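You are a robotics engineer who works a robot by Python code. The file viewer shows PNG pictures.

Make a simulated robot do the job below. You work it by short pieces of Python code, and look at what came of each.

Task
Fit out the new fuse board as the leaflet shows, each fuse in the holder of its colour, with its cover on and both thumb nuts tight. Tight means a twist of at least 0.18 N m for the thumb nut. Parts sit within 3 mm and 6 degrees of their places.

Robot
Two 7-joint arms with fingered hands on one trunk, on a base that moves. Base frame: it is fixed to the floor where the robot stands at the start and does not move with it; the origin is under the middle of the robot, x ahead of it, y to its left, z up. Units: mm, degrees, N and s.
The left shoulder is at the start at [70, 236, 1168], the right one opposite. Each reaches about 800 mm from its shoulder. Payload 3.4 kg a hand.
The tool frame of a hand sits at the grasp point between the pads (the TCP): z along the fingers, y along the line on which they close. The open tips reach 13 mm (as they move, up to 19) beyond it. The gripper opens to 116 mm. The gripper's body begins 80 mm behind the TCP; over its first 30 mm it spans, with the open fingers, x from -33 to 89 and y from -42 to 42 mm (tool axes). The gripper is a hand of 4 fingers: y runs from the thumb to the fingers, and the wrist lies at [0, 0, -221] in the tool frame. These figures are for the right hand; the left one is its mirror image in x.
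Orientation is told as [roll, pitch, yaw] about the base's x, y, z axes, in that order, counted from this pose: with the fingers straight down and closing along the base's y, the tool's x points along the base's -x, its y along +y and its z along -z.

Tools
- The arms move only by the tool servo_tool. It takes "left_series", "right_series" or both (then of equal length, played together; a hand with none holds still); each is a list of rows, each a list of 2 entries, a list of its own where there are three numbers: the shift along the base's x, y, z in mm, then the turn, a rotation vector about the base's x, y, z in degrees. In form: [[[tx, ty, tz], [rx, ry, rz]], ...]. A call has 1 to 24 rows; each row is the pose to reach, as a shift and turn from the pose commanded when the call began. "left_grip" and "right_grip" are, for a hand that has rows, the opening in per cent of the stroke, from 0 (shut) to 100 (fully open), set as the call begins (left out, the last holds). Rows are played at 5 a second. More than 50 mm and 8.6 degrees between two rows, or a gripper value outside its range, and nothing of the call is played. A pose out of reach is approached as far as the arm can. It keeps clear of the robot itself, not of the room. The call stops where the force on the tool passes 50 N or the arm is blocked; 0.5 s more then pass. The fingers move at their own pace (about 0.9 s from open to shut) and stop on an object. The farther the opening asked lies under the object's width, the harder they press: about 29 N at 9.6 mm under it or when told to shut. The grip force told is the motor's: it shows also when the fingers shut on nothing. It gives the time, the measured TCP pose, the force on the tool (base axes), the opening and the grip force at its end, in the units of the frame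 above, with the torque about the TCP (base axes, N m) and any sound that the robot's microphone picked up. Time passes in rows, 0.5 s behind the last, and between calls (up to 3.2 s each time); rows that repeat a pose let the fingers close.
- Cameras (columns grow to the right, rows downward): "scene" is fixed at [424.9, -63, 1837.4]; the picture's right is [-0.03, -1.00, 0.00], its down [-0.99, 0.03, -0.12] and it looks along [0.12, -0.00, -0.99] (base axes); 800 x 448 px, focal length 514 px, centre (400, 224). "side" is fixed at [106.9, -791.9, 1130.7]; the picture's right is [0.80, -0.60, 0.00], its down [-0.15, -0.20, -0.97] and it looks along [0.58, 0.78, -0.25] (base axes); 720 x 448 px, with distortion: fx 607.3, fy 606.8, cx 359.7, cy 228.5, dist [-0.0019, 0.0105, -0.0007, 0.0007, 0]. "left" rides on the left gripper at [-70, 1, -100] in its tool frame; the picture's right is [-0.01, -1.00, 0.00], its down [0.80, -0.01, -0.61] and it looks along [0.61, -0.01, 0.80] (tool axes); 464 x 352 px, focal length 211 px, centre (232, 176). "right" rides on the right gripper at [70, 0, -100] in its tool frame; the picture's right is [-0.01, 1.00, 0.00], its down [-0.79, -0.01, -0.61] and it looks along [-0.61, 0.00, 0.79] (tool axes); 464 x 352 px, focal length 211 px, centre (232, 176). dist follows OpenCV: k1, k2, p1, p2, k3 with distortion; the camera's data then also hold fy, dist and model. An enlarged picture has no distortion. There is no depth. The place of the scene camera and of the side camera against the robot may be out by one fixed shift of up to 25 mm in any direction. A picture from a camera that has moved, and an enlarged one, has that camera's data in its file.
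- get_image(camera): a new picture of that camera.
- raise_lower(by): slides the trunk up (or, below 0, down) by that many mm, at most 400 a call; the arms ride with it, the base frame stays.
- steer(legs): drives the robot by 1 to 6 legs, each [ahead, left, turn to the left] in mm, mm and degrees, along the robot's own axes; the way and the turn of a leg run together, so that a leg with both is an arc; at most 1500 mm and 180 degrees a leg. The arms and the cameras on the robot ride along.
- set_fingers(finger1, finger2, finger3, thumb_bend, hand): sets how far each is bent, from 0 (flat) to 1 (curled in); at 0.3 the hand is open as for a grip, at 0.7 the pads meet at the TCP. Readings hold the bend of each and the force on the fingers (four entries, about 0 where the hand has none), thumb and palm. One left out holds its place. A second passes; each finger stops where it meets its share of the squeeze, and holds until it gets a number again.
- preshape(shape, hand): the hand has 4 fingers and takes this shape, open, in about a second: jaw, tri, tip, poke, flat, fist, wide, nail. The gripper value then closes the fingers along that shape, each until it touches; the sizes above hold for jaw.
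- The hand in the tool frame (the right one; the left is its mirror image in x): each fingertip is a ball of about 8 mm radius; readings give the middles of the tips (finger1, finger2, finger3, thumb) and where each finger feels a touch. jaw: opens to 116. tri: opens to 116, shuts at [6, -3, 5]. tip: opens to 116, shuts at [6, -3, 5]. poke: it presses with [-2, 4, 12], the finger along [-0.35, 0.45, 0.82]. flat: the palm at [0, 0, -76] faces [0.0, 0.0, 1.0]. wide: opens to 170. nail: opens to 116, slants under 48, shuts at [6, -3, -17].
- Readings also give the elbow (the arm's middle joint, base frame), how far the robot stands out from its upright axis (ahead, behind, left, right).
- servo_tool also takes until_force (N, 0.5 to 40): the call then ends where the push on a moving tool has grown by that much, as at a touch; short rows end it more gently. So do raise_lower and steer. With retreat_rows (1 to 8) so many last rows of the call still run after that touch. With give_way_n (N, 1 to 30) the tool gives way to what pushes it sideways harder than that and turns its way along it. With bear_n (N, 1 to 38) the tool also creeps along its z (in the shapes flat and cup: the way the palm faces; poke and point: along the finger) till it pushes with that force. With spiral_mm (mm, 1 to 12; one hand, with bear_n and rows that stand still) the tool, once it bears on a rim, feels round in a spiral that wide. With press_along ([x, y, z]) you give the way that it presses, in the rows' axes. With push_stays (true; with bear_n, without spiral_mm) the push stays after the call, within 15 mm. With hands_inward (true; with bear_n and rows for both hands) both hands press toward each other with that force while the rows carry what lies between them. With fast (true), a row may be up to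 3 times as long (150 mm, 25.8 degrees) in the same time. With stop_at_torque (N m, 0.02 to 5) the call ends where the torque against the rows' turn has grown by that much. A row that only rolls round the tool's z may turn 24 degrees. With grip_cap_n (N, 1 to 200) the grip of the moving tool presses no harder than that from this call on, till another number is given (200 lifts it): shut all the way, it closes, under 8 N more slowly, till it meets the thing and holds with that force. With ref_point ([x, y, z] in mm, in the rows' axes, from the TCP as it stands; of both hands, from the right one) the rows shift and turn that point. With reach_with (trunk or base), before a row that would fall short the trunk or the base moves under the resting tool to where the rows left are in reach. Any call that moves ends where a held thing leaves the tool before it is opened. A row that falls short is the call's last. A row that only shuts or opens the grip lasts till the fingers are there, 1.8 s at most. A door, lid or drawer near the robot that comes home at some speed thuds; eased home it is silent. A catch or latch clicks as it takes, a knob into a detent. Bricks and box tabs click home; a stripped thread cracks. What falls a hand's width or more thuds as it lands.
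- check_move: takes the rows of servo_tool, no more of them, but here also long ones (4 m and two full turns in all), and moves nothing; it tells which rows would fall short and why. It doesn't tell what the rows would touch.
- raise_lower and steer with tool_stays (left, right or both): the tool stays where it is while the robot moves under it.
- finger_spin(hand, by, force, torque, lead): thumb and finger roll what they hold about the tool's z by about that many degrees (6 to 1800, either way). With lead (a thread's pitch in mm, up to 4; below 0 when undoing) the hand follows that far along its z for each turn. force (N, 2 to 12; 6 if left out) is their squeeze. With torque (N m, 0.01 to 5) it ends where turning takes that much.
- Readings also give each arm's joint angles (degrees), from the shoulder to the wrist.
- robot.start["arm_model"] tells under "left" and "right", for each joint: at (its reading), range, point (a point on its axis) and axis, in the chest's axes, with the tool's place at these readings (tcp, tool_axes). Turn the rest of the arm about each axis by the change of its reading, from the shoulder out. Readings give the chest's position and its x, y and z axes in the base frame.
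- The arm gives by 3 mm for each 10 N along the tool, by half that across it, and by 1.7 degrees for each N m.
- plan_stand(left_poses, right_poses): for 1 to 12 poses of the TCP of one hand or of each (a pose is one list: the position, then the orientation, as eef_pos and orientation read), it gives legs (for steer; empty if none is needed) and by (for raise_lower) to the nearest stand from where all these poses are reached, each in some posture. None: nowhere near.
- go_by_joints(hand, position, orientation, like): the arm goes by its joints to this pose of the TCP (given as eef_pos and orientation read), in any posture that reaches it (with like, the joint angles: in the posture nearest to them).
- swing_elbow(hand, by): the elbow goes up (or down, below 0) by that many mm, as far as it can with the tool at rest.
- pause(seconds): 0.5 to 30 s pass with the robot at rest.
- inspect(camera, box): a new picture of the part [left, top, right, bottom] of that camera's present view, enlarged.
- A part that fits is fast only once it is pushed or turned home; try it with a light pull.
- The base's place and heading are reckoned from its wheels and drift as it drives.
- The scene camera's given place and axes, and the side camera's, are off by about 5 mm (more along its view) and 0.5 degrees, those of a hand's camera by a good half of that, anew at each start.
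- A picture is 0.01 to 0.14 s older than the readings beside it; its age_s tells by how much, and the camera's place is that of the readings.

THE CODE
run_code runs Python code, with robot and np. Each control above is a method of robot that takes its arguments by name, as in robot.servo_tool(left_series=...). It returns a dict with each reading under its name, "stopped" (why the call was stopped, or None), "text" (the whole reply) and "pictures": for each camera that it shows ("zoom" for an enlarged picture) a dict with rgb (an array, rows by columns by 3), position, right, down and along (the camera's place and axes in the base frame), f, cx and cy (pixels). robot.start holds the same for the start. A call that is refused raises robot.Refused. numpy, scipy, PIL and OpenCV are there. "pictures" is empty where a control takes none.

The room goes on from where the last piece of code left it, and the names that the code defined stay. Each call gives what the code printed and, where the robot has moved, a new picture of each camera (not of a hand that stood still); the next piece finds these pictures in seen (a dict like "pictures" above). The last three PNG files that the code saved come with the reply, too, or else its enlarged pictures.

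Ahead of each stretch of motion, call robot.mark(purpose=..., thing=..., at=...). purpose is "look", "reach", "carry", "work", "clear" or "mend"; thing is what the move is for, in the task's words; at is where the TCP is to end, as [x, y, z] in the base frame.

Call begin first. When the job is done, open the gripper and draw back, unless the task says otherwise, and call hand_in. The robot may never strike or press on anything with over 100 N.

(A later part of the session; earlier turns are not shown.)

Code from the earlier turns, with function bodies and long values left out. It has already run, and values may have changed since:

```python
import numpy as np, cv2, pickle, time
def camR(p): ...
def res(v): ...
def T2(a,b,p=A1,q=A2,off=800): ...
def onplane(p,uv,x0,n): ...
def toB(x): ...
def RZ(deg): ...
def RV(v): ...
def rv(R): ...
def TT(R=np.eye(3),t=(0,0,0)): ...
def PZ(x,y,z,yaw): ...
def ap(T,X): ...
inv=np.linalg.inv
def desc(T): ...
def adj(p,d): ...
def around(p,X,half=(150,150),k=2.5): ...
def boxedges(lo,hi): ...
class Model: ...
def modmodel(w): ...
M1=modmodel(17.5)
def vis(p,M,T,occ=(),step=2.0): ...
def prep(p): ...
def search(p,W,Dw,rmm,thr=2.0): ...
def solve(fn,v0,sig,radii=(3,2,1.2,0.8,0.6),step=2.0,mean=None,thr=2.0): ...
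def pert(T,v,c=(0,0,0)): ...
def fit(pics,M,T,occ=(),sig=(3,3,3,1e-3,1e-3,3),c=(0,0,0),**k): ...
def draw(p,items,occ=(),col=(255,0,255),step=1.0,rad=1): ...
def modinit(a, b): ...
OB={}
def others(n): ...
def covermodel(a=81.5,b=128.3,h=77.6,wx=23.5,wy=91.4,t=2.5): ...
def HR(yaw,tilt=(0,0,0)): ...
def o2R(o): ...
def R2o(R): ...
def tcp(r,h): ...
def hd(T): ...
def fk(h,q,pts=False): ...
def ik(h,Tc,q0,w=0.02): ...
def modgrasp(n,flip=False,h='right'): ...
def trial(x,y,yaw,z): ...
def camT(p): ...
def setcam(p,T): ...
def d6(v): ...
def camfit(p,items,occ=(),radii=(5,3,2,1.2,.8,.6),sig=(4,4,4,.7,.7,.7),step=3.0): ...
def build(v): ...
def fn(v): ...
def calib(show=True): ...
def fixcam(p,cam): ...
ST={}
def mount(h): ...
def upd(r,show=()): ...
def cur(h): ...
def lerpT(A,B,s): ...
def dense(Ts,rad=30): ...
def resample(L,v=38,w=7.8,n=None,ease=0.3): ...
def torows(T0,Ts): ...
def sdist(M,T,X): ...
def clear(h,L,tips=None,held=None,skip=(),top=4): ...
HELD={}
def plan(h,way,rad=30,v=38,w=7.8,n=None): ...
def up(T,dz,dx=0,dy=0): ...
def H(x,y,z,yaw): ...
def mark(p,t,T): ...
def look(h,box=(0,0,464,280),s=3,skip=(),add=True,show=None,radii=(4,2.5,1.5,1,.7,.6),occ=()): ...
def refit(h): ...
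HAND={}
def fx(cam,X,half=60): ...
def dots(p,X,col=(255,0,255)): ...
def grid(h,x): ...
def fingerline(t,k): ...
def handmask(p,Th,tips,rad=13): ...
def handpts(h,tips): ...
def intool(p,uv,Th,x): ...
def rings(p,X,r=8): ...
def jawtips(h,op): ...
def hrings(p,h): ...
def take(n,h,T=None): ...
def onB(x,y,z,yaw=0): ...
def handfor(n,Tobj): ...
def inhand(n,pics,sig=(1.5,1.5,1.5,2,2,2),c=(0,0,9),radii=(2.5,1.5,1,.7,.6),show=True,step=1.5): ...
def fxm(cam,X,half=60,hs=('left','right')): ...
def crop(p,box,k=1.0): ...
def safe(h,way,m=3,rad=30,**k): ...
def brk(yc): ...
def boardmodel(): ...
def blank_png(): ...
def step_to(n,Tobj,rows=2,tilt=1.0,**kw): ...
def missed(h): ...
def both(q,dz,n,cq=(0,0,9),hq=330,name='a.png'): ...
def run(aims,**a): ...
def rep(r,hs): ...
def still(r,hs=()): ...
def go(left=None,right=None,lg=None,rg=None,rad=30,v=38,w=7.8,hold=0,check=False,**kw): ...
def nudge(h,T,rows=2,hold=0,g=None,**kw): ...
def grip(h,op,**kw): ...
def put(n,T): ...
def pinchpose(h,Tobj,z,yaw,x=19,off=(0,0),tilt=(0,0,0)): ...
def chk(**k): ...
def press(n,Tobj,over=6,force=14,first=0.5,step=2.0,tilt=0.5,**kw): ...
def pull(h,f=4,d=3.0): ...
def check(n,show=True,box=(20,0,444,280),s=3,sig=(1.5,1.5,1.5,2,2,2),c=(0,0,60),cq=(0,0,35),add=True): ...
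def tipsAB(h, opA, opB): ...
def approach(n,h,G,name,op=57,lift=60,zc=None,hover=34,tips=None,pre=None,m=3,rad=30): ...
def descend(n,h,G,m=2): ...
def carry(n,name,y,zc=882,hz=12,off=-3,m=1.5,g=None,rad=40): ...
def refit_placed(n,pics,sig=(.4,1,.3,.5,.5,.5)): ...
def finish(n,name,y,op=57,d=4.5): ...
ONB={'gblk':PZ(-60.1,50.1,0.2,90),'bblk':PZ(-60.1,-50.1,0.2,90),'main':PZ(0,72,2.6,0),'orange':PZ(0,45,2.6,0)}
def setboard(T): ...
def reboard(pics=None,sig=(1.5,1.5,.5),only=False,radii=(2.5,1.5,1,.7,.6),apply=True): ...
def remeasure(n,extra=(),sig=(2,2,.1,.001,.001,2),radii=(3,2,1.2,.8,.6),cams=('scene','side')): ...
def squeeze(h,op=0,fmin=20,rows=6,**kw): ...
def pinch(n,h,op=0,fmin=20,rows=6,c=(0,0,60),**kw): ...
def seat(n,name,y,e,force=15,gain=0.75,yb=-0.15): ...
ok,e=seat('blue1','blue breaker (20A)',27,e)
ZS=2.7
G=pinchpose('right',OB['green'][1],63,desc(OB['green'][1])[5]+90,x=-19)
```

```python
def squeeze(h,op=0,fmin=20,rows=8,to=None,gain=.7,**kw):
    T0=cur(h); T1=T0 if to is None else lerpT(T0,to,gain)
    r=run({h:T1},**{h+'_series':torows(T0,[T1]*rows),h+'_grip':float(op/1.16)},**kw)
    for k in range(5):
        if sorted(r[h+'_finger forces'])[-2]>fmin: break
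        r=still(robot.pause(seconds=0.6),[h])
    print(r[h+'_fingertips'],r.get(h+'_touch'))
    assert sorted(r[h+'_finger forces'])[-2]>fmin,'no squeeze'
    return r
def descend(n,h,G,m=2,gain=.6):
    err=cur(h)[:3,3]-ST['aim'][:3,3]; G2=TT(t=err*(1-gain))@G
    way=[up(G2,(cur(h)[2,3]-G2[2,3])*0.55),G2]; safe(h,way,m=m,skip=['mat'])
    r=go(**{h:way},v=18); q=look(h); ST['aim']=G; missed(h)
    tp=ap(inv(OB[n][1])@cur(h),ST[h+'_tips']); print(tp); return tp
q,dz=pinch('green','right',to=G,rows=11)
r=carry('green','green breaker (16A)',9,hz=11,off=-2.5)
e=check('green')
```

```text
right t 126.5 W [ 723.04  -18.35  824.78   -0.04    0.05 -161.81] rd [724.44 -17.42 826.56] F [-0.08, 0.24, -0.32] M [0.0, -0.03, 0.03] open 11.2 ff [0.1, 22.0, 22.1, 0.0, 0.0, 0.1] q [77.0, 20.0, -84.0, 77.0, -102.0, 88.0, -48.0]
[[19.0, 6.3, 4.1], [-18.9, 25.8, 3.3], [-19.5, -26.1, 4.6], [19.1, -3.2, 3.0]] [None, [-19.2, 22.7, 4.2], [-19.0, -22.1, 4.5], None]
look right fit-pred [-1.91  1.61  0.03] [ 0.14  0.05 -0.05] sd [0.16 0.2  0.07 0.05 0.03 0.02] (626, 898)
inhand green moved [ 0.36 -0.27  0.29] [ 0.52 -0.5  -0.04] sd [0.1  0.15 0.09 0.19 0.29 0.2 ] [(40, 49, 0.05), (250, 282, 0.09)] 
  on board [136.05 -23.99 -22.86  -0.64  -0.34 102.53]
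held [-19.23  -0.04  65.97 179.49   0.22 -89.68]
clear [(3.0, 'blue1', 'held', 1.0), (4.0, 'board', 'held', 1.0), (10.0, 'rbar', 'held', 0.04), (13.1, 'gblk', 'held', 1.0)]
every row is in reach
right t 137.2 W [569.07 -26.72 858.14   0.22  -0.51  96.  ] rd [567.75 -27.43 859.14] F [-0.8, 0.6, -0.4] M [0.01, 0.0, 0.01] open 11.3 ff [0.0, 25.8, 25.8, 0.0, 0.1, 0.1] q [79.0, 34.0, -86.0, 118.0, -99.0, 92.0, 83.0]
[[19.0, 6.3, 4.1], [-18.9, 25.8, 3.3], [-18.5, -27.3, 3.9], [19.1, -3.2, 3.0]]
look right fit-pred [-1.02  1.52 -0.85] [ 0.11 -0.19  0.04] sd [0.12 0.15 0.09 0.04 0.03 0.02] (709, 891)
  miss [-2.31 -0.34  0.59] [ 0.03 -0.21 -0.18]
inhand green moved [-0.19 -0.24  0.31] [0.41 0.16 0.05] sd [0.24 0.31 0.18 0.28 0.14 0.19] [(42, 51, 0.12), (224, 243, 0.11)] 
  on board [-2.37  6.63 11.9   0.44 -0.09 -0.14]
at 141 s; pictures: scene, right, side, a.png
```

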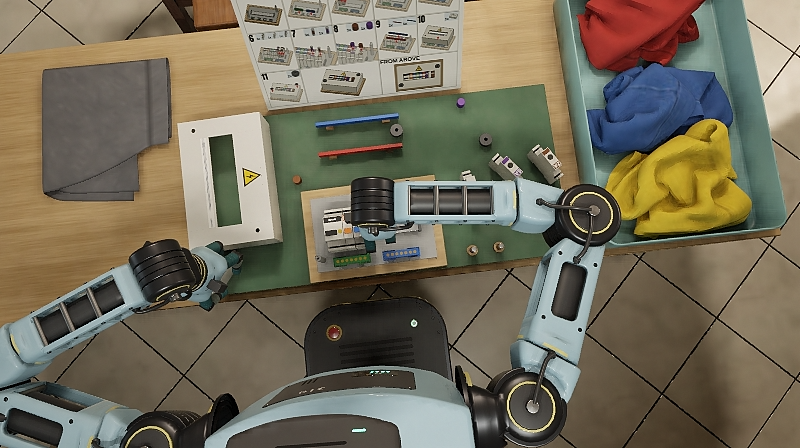

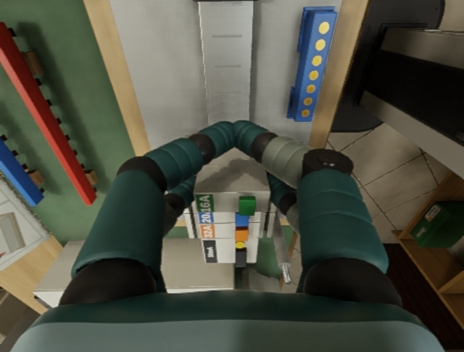

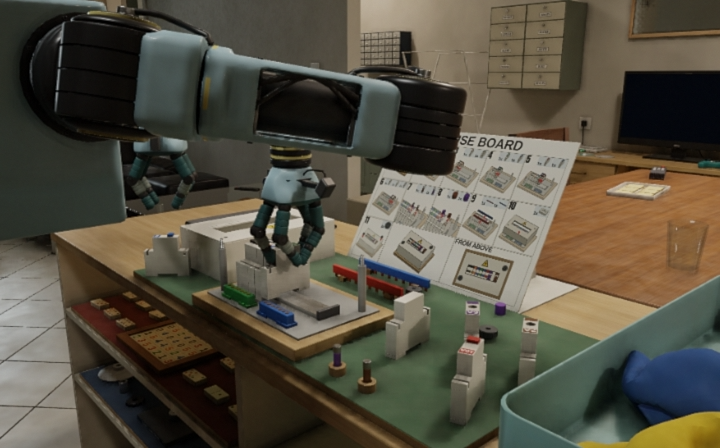

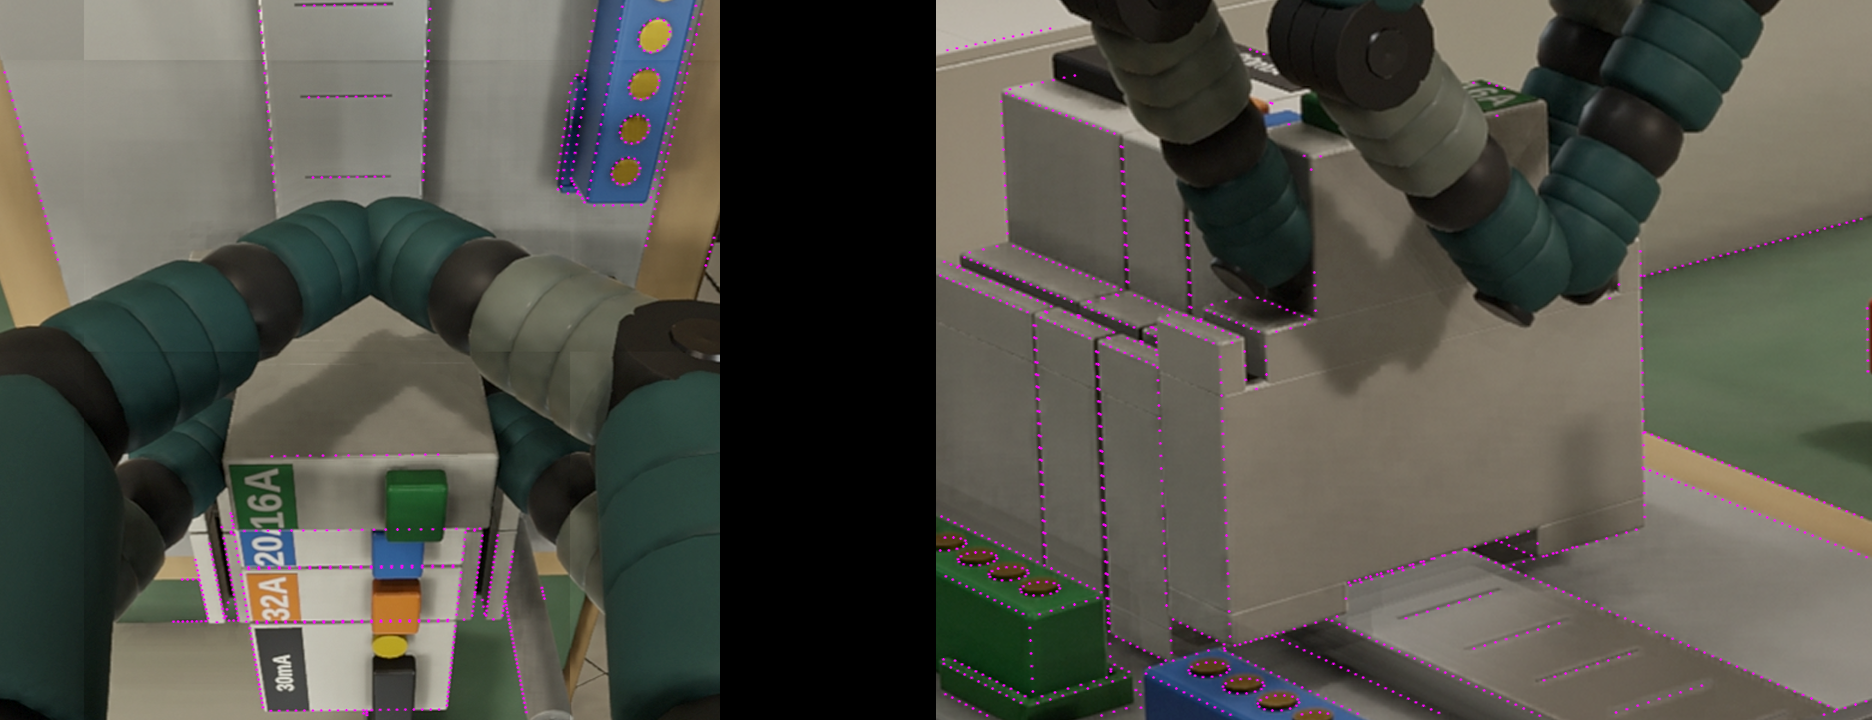

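```python
def place(n,name,y,e,tol=1.0):
    if abs(e[0])>tol or abs(e[3])>2 or abs(e[4])>2 or abs(e[5])>1.2:
        r=step_to(n,onB(e[0]*.2,y-0.5,9.2,0),2,tilt=0.0 if max(abs(e[3]),abs(e[4]))<1.5 else 0.8); e=check(n,show=False)
    ok,e=seat(n,name,y,e); print('snapped',ok); return ok,e
ok,e=place('green','green breaker (16A)',9,e)
```

```text
right t 143.9 W [568.5  -25.   856.02   0.    -0.52  95.96] rd [569.45 -25.53 857.24] F [-0.1, 0.6, -1.6] M [0.0, 0.0, 0.01] open 11.3 ff [0.1, 25.8, 25.8, 0.0, 0.0, 0.0] q [79.0, 34.0, -86.0, 118.0, -99.0, 92.0, 82.0]
look right fit-pred [-1.37  1.66 -0.91] [ 0.02 -0.18  0.03] sd [0.12 0.15 0.09 0.04 0.03 0.02] (688, 856)
  miss [0.2  0.69 0.04] [-0.08 -0.01 -0.12]
inhand green moved [ 0.03  0.03 -0.12] [-0.21 -0.04 -0.02] sd [0.24 0.31 0.19 0.29 0.14 0.19] [(41, 51, 0.08), (237, 243, 0.12)] 
  on board [-0.11  8.88  9.1   0.14 -0.11 -0.15]
right t 150.1 W [569.34 -26.11 848.7    0.05  -0.94  95.95] rd [569.45 -24.74 849.74] F [-2.3, -2.0, 3.5] M [0.04, 0.04, 0.02] open 11.4 ff [0.0, 29.8, 27.2, 0.1, 0.1, 0.1] q [78.0, 34.0, -86.0, 117.0, -100.0, 91.0, 82.0]
   >> heard: snap | stopped in row 7 (right hand): the force on the tool changed by as much as was asked; the commanded pose now lies on the row's line, as far along as the tool got
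look right fit-pred [-0.41  1.8   0.47] [ 0.08 -0.13 -0.02] sd [0.13 0.16 0.09 0.05 0.03 0.03] (673, 829)
  miss [ 0.11  0.02 -0.46] [ 0.53 -0.05 -0.04]
inhand green moved [-0.97 -0.79  1.09] [-0.25 -0.08  0.1 ] sd [0.25 0.32 0.2  0.32 0.16 0.21] [(41, 51, 0.04), (201, 209, 0.16)] 
  on board [-0.76  8.49  3.51  0.4  -0.27  0.06]
snapped True
at 154 s; pictures: scene, right, side, z.png
```

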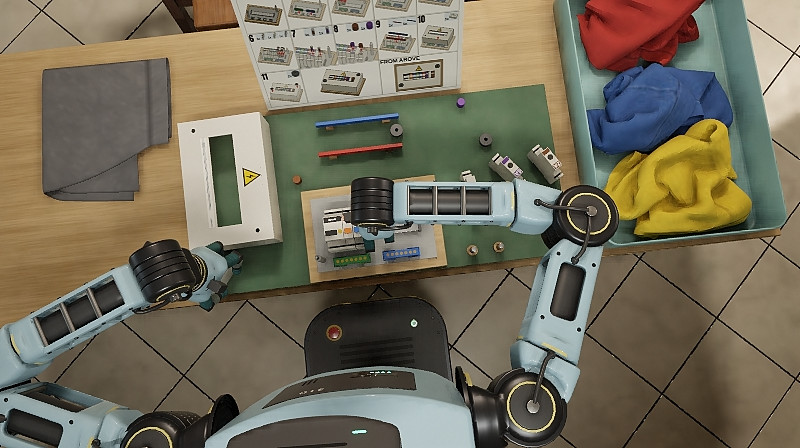

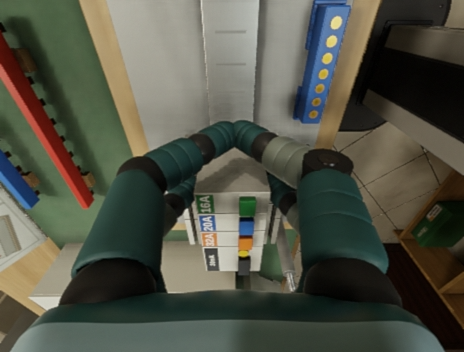

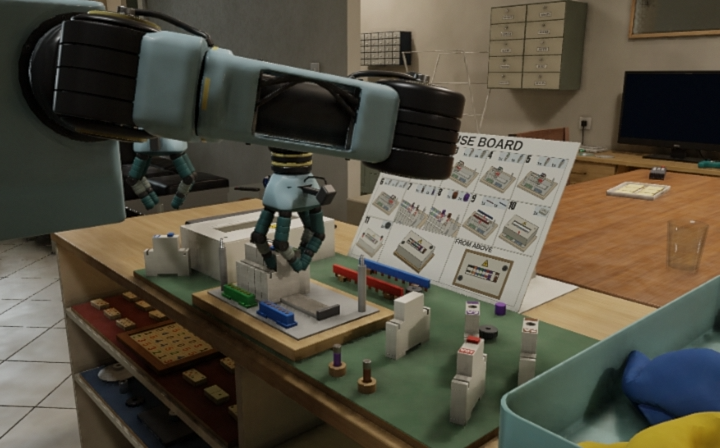

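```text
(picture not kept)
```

```python
r=finish('green','green breaker (16A)',9); ONB['green']=PZ(0,9,ZS,0)
q=look('left')
pics=remeasure('blue2',extra=[q],cams=('side',))
Gb2=pinchpose('left',OB['blue2'][1],63,desc(OB['blue2'][1])[5]-90,x=19)
Gr=pinchpose('right',OB['red'][1],63,desc(OB['red'][1])[5]+270,x=19)
print(clear('left',[Gb2],jawtips('left',64),skip=['mat','blue2']))
T0=cur('right'); wr=[up(T0,48),up(Gr,T0[2,3]+48-Gr[2,3]),up(Gr,34)]; wl=[up(Gb2,30)]
safe('right',wr,tips=jawtips('right',57),m=1,skip=['mat']); safe('left',wl,tips=jawtips('left',64),skip=['mat'])
print(go(left=wl,right=wr,check=True)); print(go(left=[Gb2],check=True)); blank_png()
```

```text
right t 157.0 W [568.94 -24.3  850.21  -0.1   -0.96  95.94] rd [570.65 -25.13 849.44] F [-2.7, -0.7, -9.4] M [-0.18, -0.02, 0.0] open 11.3 ff [0.0, 28.0, 25.3, 0.0, 0.0, 0.0] q [78.0, 34.0, -86.0, 117.0, -100.0, 91.0, 82.0]
pull -9.4
right t 159.5 W [568.94 -24.3  850.21  -0.1   -0.96  95.94] rd [568.15 -24.24 850.84] F [0.35, -1.14, 0.11] M [0.0, -0.01, 0.0] open 57.1 ff [0.1, 0.0, 0.0, 0.1, 0.0, 0.0] q [78.0, 33.0, -87.0, 117.0, -100.0, 91.0, 82.0]
look left fit-pred [ 0.74 -0.76 -0.73] [-0.03 -0.05  0.12] sd [0.12 0.17 0.16 0.04 0.03 0.02] (732, 977)
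blue2 [482.48 288.79 758.21  -0.     0.   145.78] [-0.03 -0.08  0.03 -0.   -0.    0.13] [(360, 404, 0.11), (218, 335, 0.08)]
[(7.7, 'cover', 'f4', np.float64(0.0)), (114.6, 'board', 'f3', np.float64(0.0)), (145.3, 'main', 'f3', np.float64(0.0)), (161.5, 'gblk', 'f3', np.float64(0.0))]
clear [(5.3, 'green', 'f2', 0.0), (8.7, 'blue1', 'f3', 0.0), (18.5, 'red', 'f4', 1.0), (22.3, 'board', 'f4', 0.43)]
clear [(17.5, 'blue2', 'f4', 1.0), (17.9, 'cover', 'f4', 1.0), (121.4, 'board', 'f3', 0.0), (146.0, 'main', 'f3', 0.0)]
every row is in reach
every row is in reach
at 160 s; pictures: scene, right, side, z.png
```

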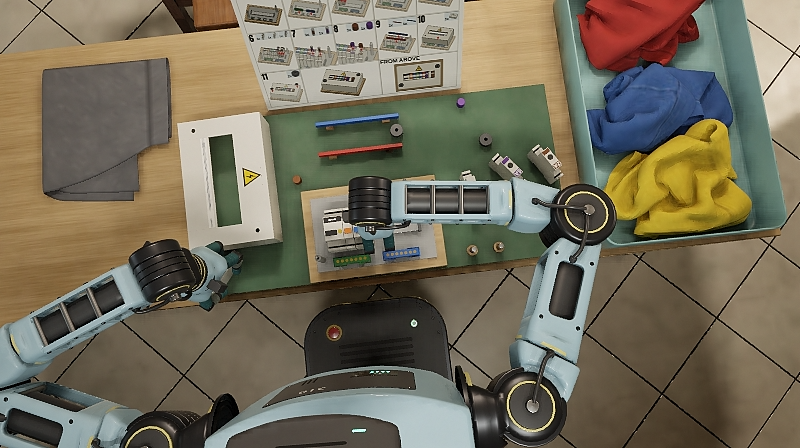

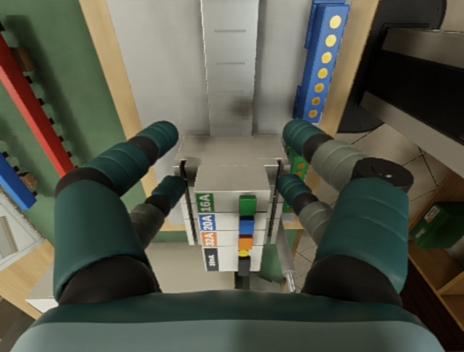

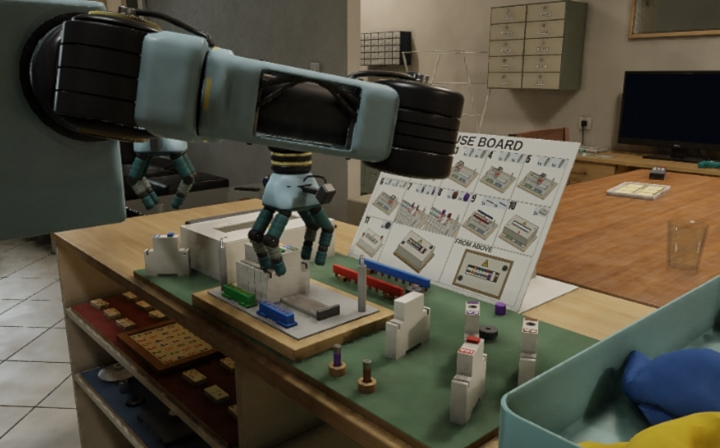

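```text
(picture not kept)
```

```python
mark('reach','second blue breaker (20A)',Gb2)
r=go(left=wl,right=wr,lg=64)
q=look('left'); ST['aim']=wl[-1]; missed('left')
pics=reboard()
tp=descend('blue2','left',Gb2); blank_png()
```

```text
left t 163.3 W [471.8  273.08 855.91   0.     0.    55.78] rd [472.9  272.62 856.55] F [0.1, 0.2, 0.3] M [-0.03, 0.01, 0.01] open 63.8 ff [0.0, 0.0, 0.0, 0.0, 0.0, 0.0] q [70.0, 80.0, -79.0, 144.0, -99.0, 87.0, 24.0]
right t 163.3 W [ 581.61 -352.19  859.74    0.      0.    117.38] rd [ 585.34 -353.21  860.04] F [0.6, -0.7, -0.2] M [0.01, -0.02, 0.01] open 56.8 ff [0.0, 0.0, 0.1, 0.0, 0.0, 0.0] q [71.0, 93.0, -78.0, 122.0, -93.0, 84.0, 6.0]
look left fit-pred [-0.4  -0.6  -0.02] [ 0.14 -0.02  0.02] sd [0.14 0.2  0.15 0.06 0.04 0.03] (446, 467)
  miss [ 0.11 -0.06  0.74] [ 0.05 -0.01 -0.2 ]
board shift [ 0.04  0.02 -0.01] [0.02 0.02 0.02] 4792 6575
clear [(5.7, 'blue2', 'f4', 1.0), (8.0, 'cover', 'f4', 1.0), (114.9, 'board', 'f3', 1.0), (145.4, 'main', 'f3', 1.0)]
left t 164.4 W [471.84 273.05 826.21   0.     0.    55.78] rd [474.11 273.01 825.95] F [0.7, 0.3, 0.4] M [0.01, 0.0, 0.02] open 63.8 ff [0.0, 0.0, 0.1, 0.0, 0.1, 0.1] q [66.0, 79.0, -82.0, 142.0, -105.0, 84.0, 24.0]
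look left fit-pred [-1.16 -0.35 -0.54] [ 0.   -0.1   0.05] sd [0.19 0.24 0.16 0.08 0.06 0.05] (257, 275)
  miss [ 0.08  0.64 -0.18] [0.1  0.19 0.32]
[[ 40.62  -0.25  62.67]
 [ 40.41  37.25  63.08]
 [-39.99  36.7   62.88]
 [-39.27  -0.6   61.67]]
at 164 s; pictures: scene, right, left, side, z.png
```

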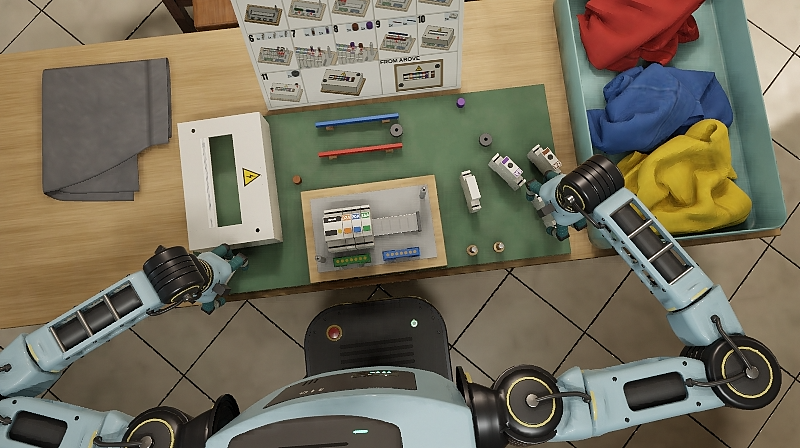

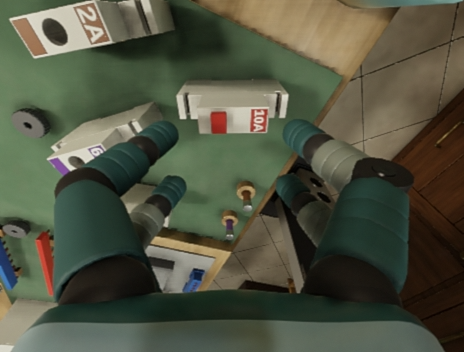

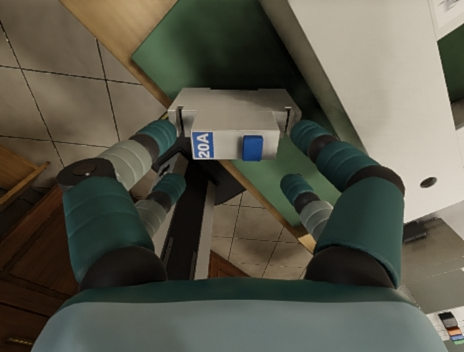

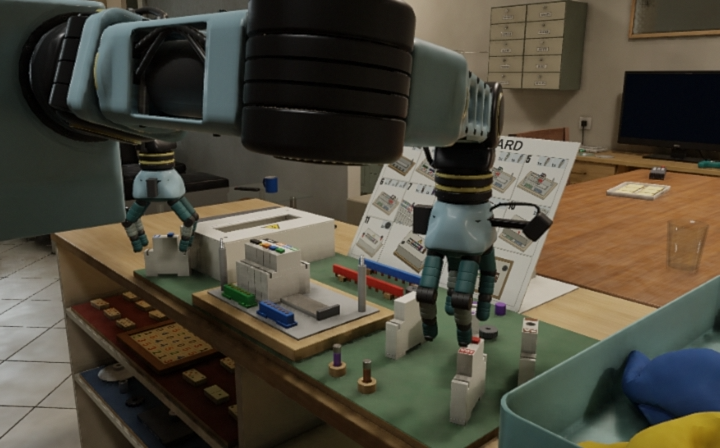

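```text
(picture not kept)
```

```python
def pinchB(n,h,**bends):
    r=still(robot.set_fingers(hand=h,**bends),[h]); print(r[h+'_fingertips'],r[h+'_bend'],r.get(h+'_touch'))
    return r
r=pinchB('blue2','left',finger1=0.62,thumb_bend=0.555)
q=look('left',skip=['blue2'],add=False); take('blue2','left'); dz=fxm('side',ap(OB['blue2'][1],[0,0,40]))
T=inhand('blue2',[q,dz],c=(0,0,60),sig=(3,3,1,2,2,2),radii=(5,3.5,2.5,1.5,1,.7,.6)); print(desc(HELD['blue2']))
both(q,dz,'blue2',(0,0,50),hq=300)
```

```text
left t 165.8 W [471.87 273.72 825.73   0.22   0.02  56.1 ] rd [473.21 273.31 826.15] F [0.02, 0.09, 0.54] M [0.11, 0.03, -0.02] open 41.0 ff [8.1, 0.0, 0.0, 0.0, 8.9, 0.0] q [66.0, 79.0, -82.0, 142.0, -105.0, 84.0, 24.0]
[[-18.6, 26.6, 7.5], [18.6, 40.2, 4.6], [18.5, -40.2, 4.5], [-18.2, -30.5, 5.0]] [0.57, 0.48, 0.48, 0.55] [[-19.5, 21.6, 7.0], None, None, [-19.2, -24.1, 5.2]]
look left fit-pred [ 0.19 -0.4   0.03] [ 0.16 -0.05  0.09] sd [0.49 0.34 0.41 0.1  0.07 0.07] (137, 149)
inhand blue2 moved [ 1.67 -1.87  0.94] [-0.48 -0.96  0.08] sd [0.07 0.08 0.06 0.11 0.11 0.14] [(216, 222, 0.07), (288, 317, 0.09)] 
  on board [-52.23 306.57 -22.18  -0.14   1.07 140.18]
[ -18.53   -3.34   67.65 -179.95   -1.43   90.27]
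at 166 s; pictures: scene, left, side, a.png
```

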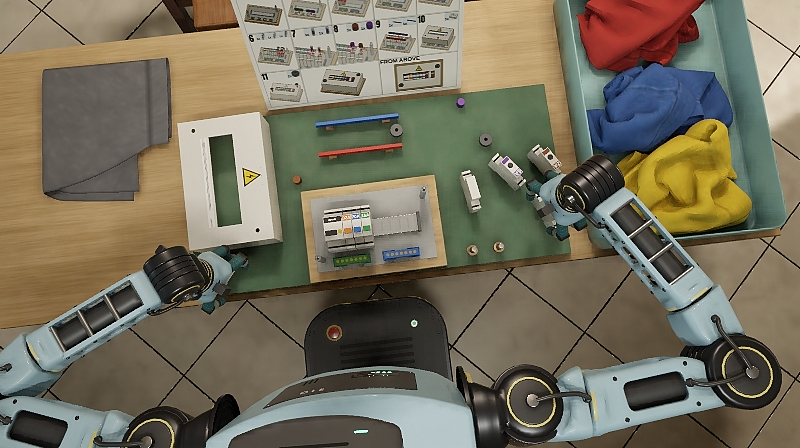

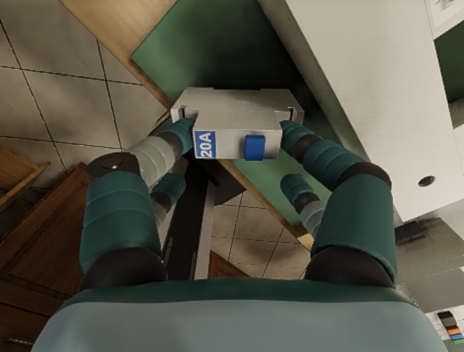

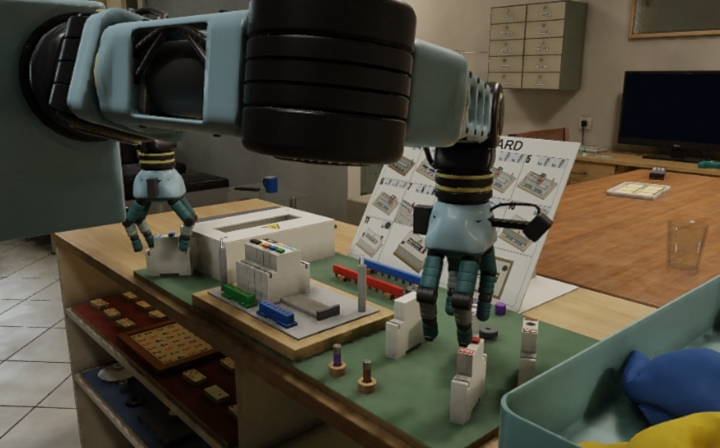

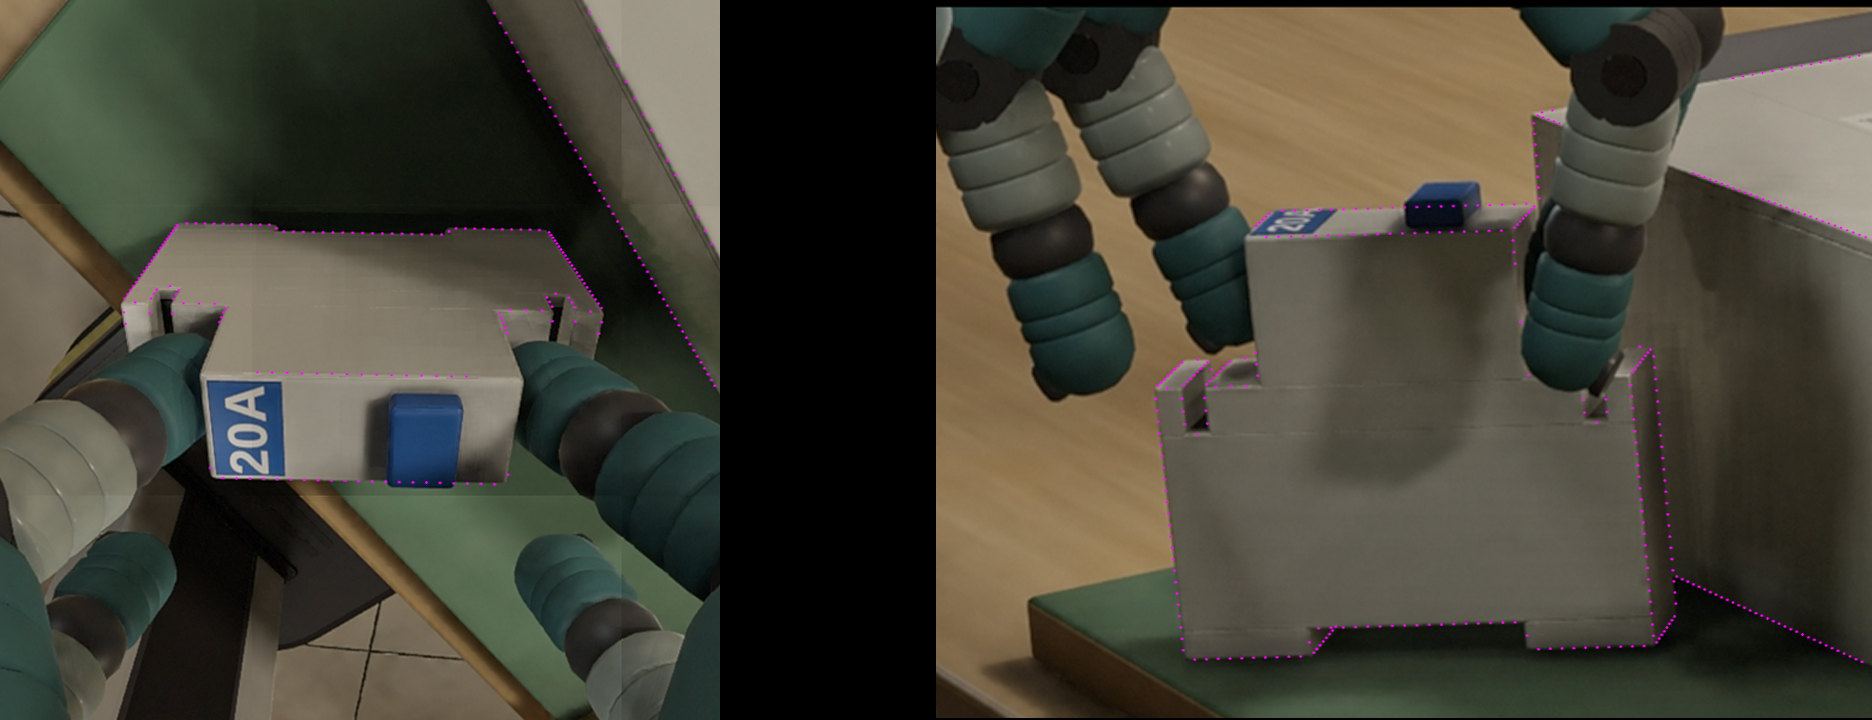

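```python
r=pinchB('blue2','left',finger1=0.66,thumb_bend=0.60)
assert sorted(r['left_finger forces'])[-2]>14
q=look('left',skip=['blue2'],add=False); dz=fxm('side',ap(OB['blue2'][1],[0,0,40]))
T=inhand('blue2',[q,dz],c=(0,0,60),sig=(3,3,1,2,2,2),radii=(5,3.5,2.5,1.5,1,.7,.6)); print(desc(HELD['blue2']))
P=handfor('blue2',onB(0,-9-2.5,11,0)); print(hd(P)); T0=cur('left')
sh=OB['board'][1][:3,1]*-7
# up a little, out over the mat's front, then across above the modules
W1=up(T0,22); W2=lerpT(T0,P,0.12); W2[:3,3]=[478,215,905]; W3=lerpT(T0,P,0.5); W3[:3,3]=[520,110,958]; W4=TT(t=sh)@up(P,92); W5=TT(t=sh*.4)@up(P,25)
way=[W1,W2,W3,W4,W5,P]
print(clear('left',plan('left',way,40)[1],held='blue2',skip=['mat'])); print(go(left=way,rad=40,check=True), plan('left',way,40)[3]); blank_png()
```

```text
left t 166.8 W [472.29 272.46 826.77   0.36  -0.19  56.13] rd [474.91 272.01 828.95] F [1.1, -0.88, 4.3] M [0.22, 0.15, -0.03] open 40.0 ff [14.6, 0.0, 0.1, 0.0, 16.1, 0.1] q [66.0, 79.0, -82.0, 142.0, -105.0, 84.0, 24.0]
[[-18.7, 36.0, 7.7], [18.6, 40.2, 4.6], [18.5, -40.2, 4.5], [-18.4, -17.6, 5.2]] [0.5, 0.48, 0.48, 0.63] [[-19.0, 30.9, 7.9], None, None, [-19.1, -14.9, 5.3]]
look left fit-pred [ 1.06 -0.63 -0.36] [ 0.18 -0.06  0.08] sd [0.42 0.33 0.4  0.08 0.06 0.06] (175, 189)
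inhand blue2 moved [-2.02  1.42  0.4 ] [-0.96 -1.12  0.1 ] sd [0.13 0.12 0.07 0.15 0.18 0.22] [(97, 229, 0.05), (123, 306, 0.09)] 
  on board [-52.97 307.47 -20.83  -0.12   2.39 140.25]
[ -18.41   -2.39   67.21 -179.78   -2.89   90.15]
[565.72  -6.45 859.52   2.89  -0.22 -84.17]
[(3.0, 'green', 'held', np.float64(1.0)), (4.0, 'board', 'held', np.float64(1.0)), (8.8, 'blue1', 'f2', np.float64(1.0)), (11.7, 'orange', 'f2', np.float64(1.0))]
every row is in reach 22
at 167 s; pictures: scene, side, z.png
```

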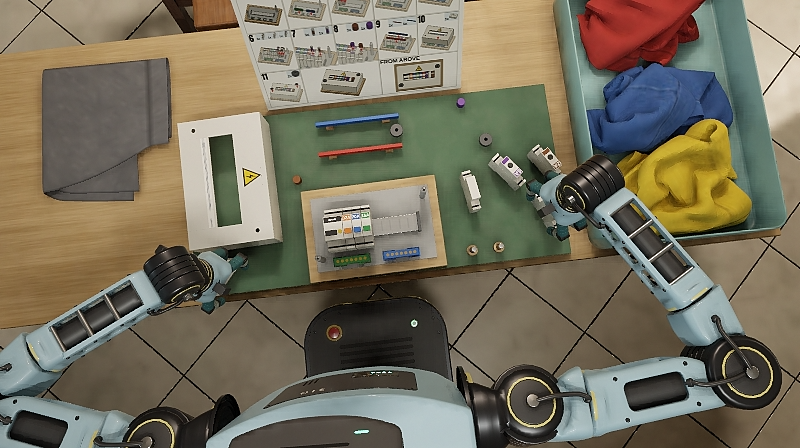

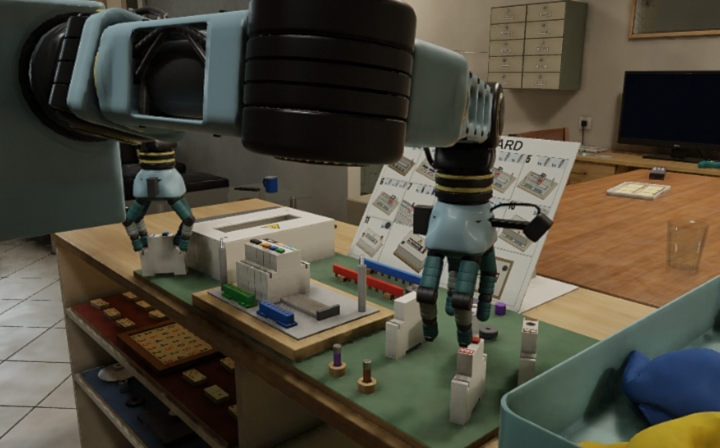

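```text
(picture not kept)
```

```python
best=None
for dy in (6,9,12):
  for pit in (0,3,6):
    T0=cur('left')@TT(t=(0,dy+2.4,0))@HELD['blue2']; T0=pert(T0,np.r_[0,0,0,T0[:3,1]*(pit-2.4)],(0,0,63))
    T,sd,info=fit([q,dz],M1,T0,others('blue2'),sig=(3,3,2,3,3,2),c=(0,0,60),radii=(3,2,1.2,.7))
    sc=sum(i[0] for i in info)
    if best is None or sc>best[0]: best=(sc,T,info)
print(best[2],desc(best[1])); take('blue2','left',best[1]); print(desc(HELD['blue2']))
both(q,dz,'blue2',(0,0,50),hq=300)
```

```text
[(149, 159, 0.09), (193, 223, 0.12)] [477.47 291.81 760.14  -0.14   2.4  146.  ]
[ -18.37    5.85   67.65 -179.8    -2.9    90.08]
at 167 s; pictures: a.png
```

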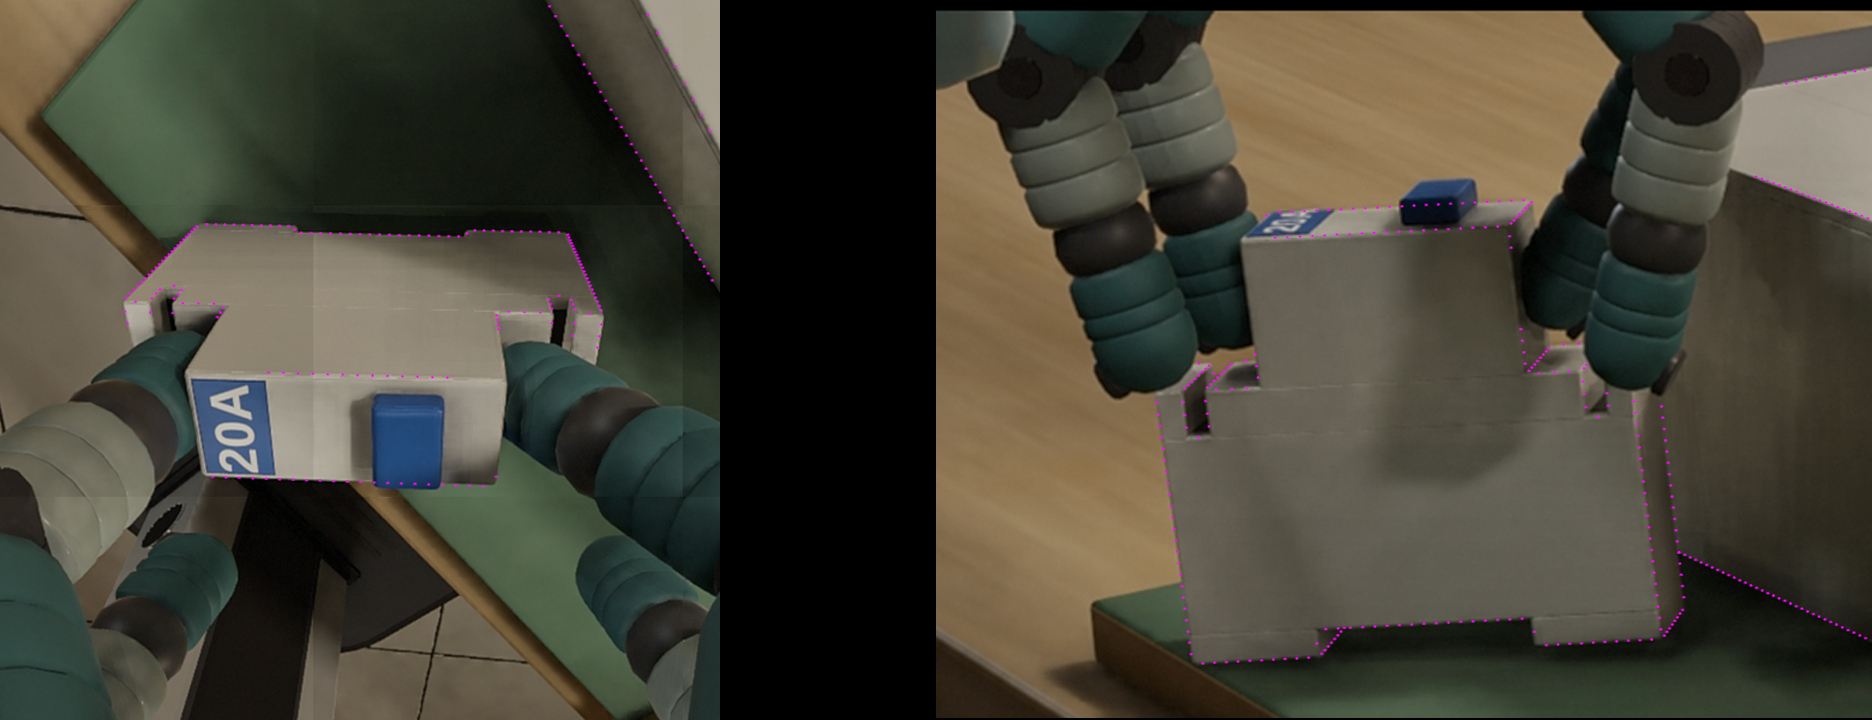

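```python
r=pinchB('blue2','left',finger2=0.38)
assert sorted(r['left_finger forces'])[-2]>14
P=handfor('blue2',onB(0,-9-2.5,11,0)); print(hd(P)); T0=cur('left')
W1=up(T0,22); W2=lerpT(T0,P,0.12); W2[:3,3]=[478,215,905]; W3=lerpT(T0,P,0.5); W3[:3,3]=[520,110,958]; W4=TT(t=sh)@up(P,92); W5=TT(t=sh*.4)@up(P,25)
way=[W1,W2,W3,W4,W5,P]
safe('left',way,held='blue2',skip=['mat'],m=2,rad=40); chk(left=way,rad=40)
mark('carry','second blue breaker (20A)',handfor('blue2',onB(0,-9,ZS,0)))
r=go(left=way,rad=40); print(r['left_fingertips'])
e=check('blue2',sig=(3,3,2,2,3,2))
```

```text
left t 167.7 W [472.35 272.64 827.63   0.5   -0.33  56.09] rd [474.11 272.81 825.75] F [0.2, -0.1, 2.85] M [0.06, 0.01, 0.02] open 40.9 ff [8.2, 0.0, 0.1, 0.0, 8.9, 0.0] q [66.0, 79.0, -82.0, 142.0, -105.0, 84.0, 24.0]
[[-19.4, 24.3, 6.9], [19.1, 53.7, 5.5], [18.5, -40.2, 4.5], [-19.5, -32.1, 5.0]] [0.58, 0.38, 0.48, 0.55] [[-18.6, 19.3, 6.5], None, None, [-19.3, -26.2, 5.6]]
Traceback (most recent call last):
  File "code74", line 3, in <module>
    assert sorted(r['left_finger forces'])[-2]>14
           ^^^^^^^^^^^^^^^^^^^^^^^^^^^^^^^^^^^^^^
AssertionError
at 168 s; pictures: scene, side
```

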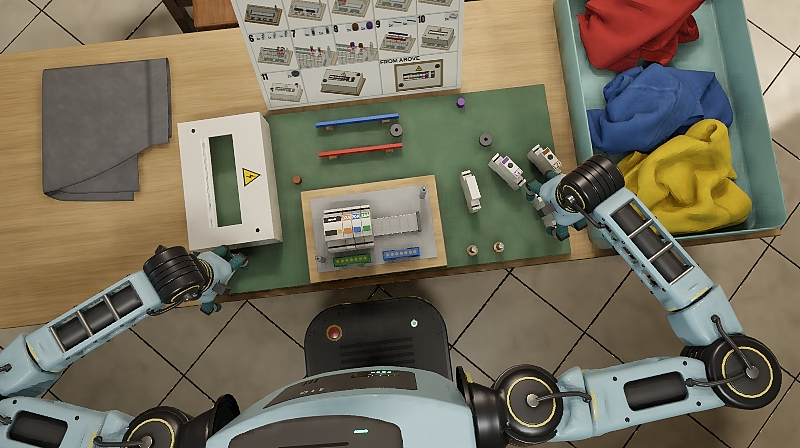

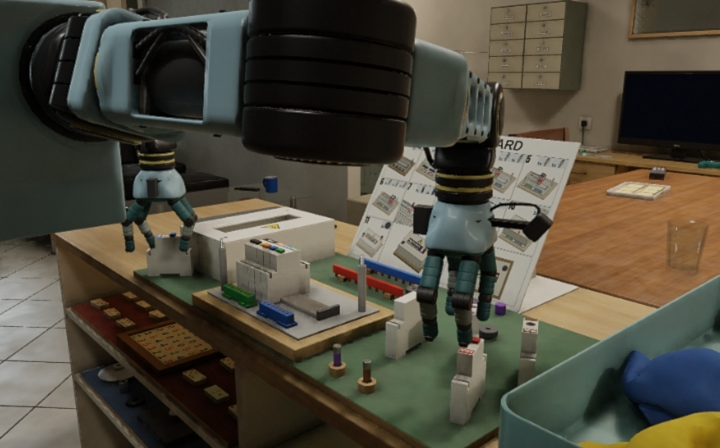

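```python
def refind(n,pics,dys=(-4,0,4),pits=(-3,0,3),yc=None):
    h=HAND[n]; best=None; tp=ST[h+'_tips']
    for dy in dys:
      for pit in pits:
        Hh=HELD[n].copy()
        if yc is not None: Hh[1,3]+=yc-ap(Hh,[0,0,63])[1]
        T0=cur(h)@TT(t=(0,dy,0))@Hh; T0=pert(T0,np.r_[0,0,0,T0[:3,1]*pit],(0,0,63))
        T,sd,info=fit(pics,OB[n][0],T0,others(n),sig=(3,3,2,3,3,2),c=(0,0,60),radii=(3,2,1.2,.7)); sc=sum(i[0] for i in info)
        if best is None or sc>best[0]: best=(sc,T,info)
    take(n,h,best[1]); print(best[2],desc(best[1]),'held',desc(HELD[n]))
q=look('left',skip=['blue2'],add=False); dz=fxm('side',ap(OB['blue2'][1],[0,0,40]))
refind('blue2',[q,dz],dys=(-1,1),yc=-3.9)
P=handfor('blue2',onB(0,-9-2.5,12,0)); print(hd(P)); T0=cur('left')
W1=up(T0,22); W2=lerpT(T0,P,0.12); W2[:3,3]=[478,215,905]; W3=lerpT(T0,P,0.5); W3[:3,3]=[520,110,958]; W4=TT(t=sh)@up(P,92); W5=TT(t=sh*.4)@up(P,25)
way=[W1,W2,W3,W4,W5,P]
safe('left',way,held='blue2',skip=['mat'],m=2,rad=40); chk(left=way,rad=40)
mark('carry','second blue breaker (20A)',handfor('blue2',onB(0,-9,ZS,0)))
r=go(left=way,rad=40); print(r['left_fingertips'])
e=check('blue2',sig=(3,3,2,2,3,2))
```

```text
look left fit-pred [-0.24  0.55 -0.04] [0.35 0.13 0.16] sd [0.48 0.34 0.4  0.1  0.07 0.07] (135, 146)
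[(152, 160, 0.09), (214, 238, 0.1)] [485.98 286.5  758.52  -0.15   0.07 145.86] held [ -18.57   -4.05   67.61 -179.98   -0.34   90.28]
[570.31  -6.05 860.97   0.34  -0.02 -84.05]
clear [(3.0, 'green', 'held', 1.0), (4.9, 'board', 'held', 1.0), (6.2, 'blue1', 'f3', 0.96), (9.9, 'orange', 'f3', 1.0)]
every row is in reach
left t 172.7 W [570.31  -6.05 860.97   0.34  -0.02 -84.05] rd [569.92  -4.03 860.63] F [0.5, -0.3, -1.3] M [0.03, -0.03, 0.06] open 40.9 ff [7.9, 0.1, 0.1, 0.0, 8.0, 0.0] q [82.0, 11.0, -88.0, 101.0, -98.0, 92.0, -90.0]
[[-19.0, 26.4, 7.4], [19.1, 53.7, 5.5], [18.5, -40.2, 4.5], [-20.0, -30.2, 5.2]]
look left fit-pred [-1.76  0.76 -0.21] [ 0.44  0.65 -0.39] sd [0.22 0.18 0.12 0.05 0.05 0.05] (479, 892)
  miss [ 0.16  2.27 -0.85] [ 0.66  1.15 -0.66]
inhand blue2 moved [ 0.13 -0.03 -0.87] [-0.23 -0.23 -0.73] sd [0.1  0.1  0.07 0.12 0.12 0.15] [(164, 219, 0.17), (252, 332, 0.16)] 
  on board [-0.75 -8.59 10.1   0.52  0.87 -1.39]
at 173 s; pictures: scene, left, side, a.png
```

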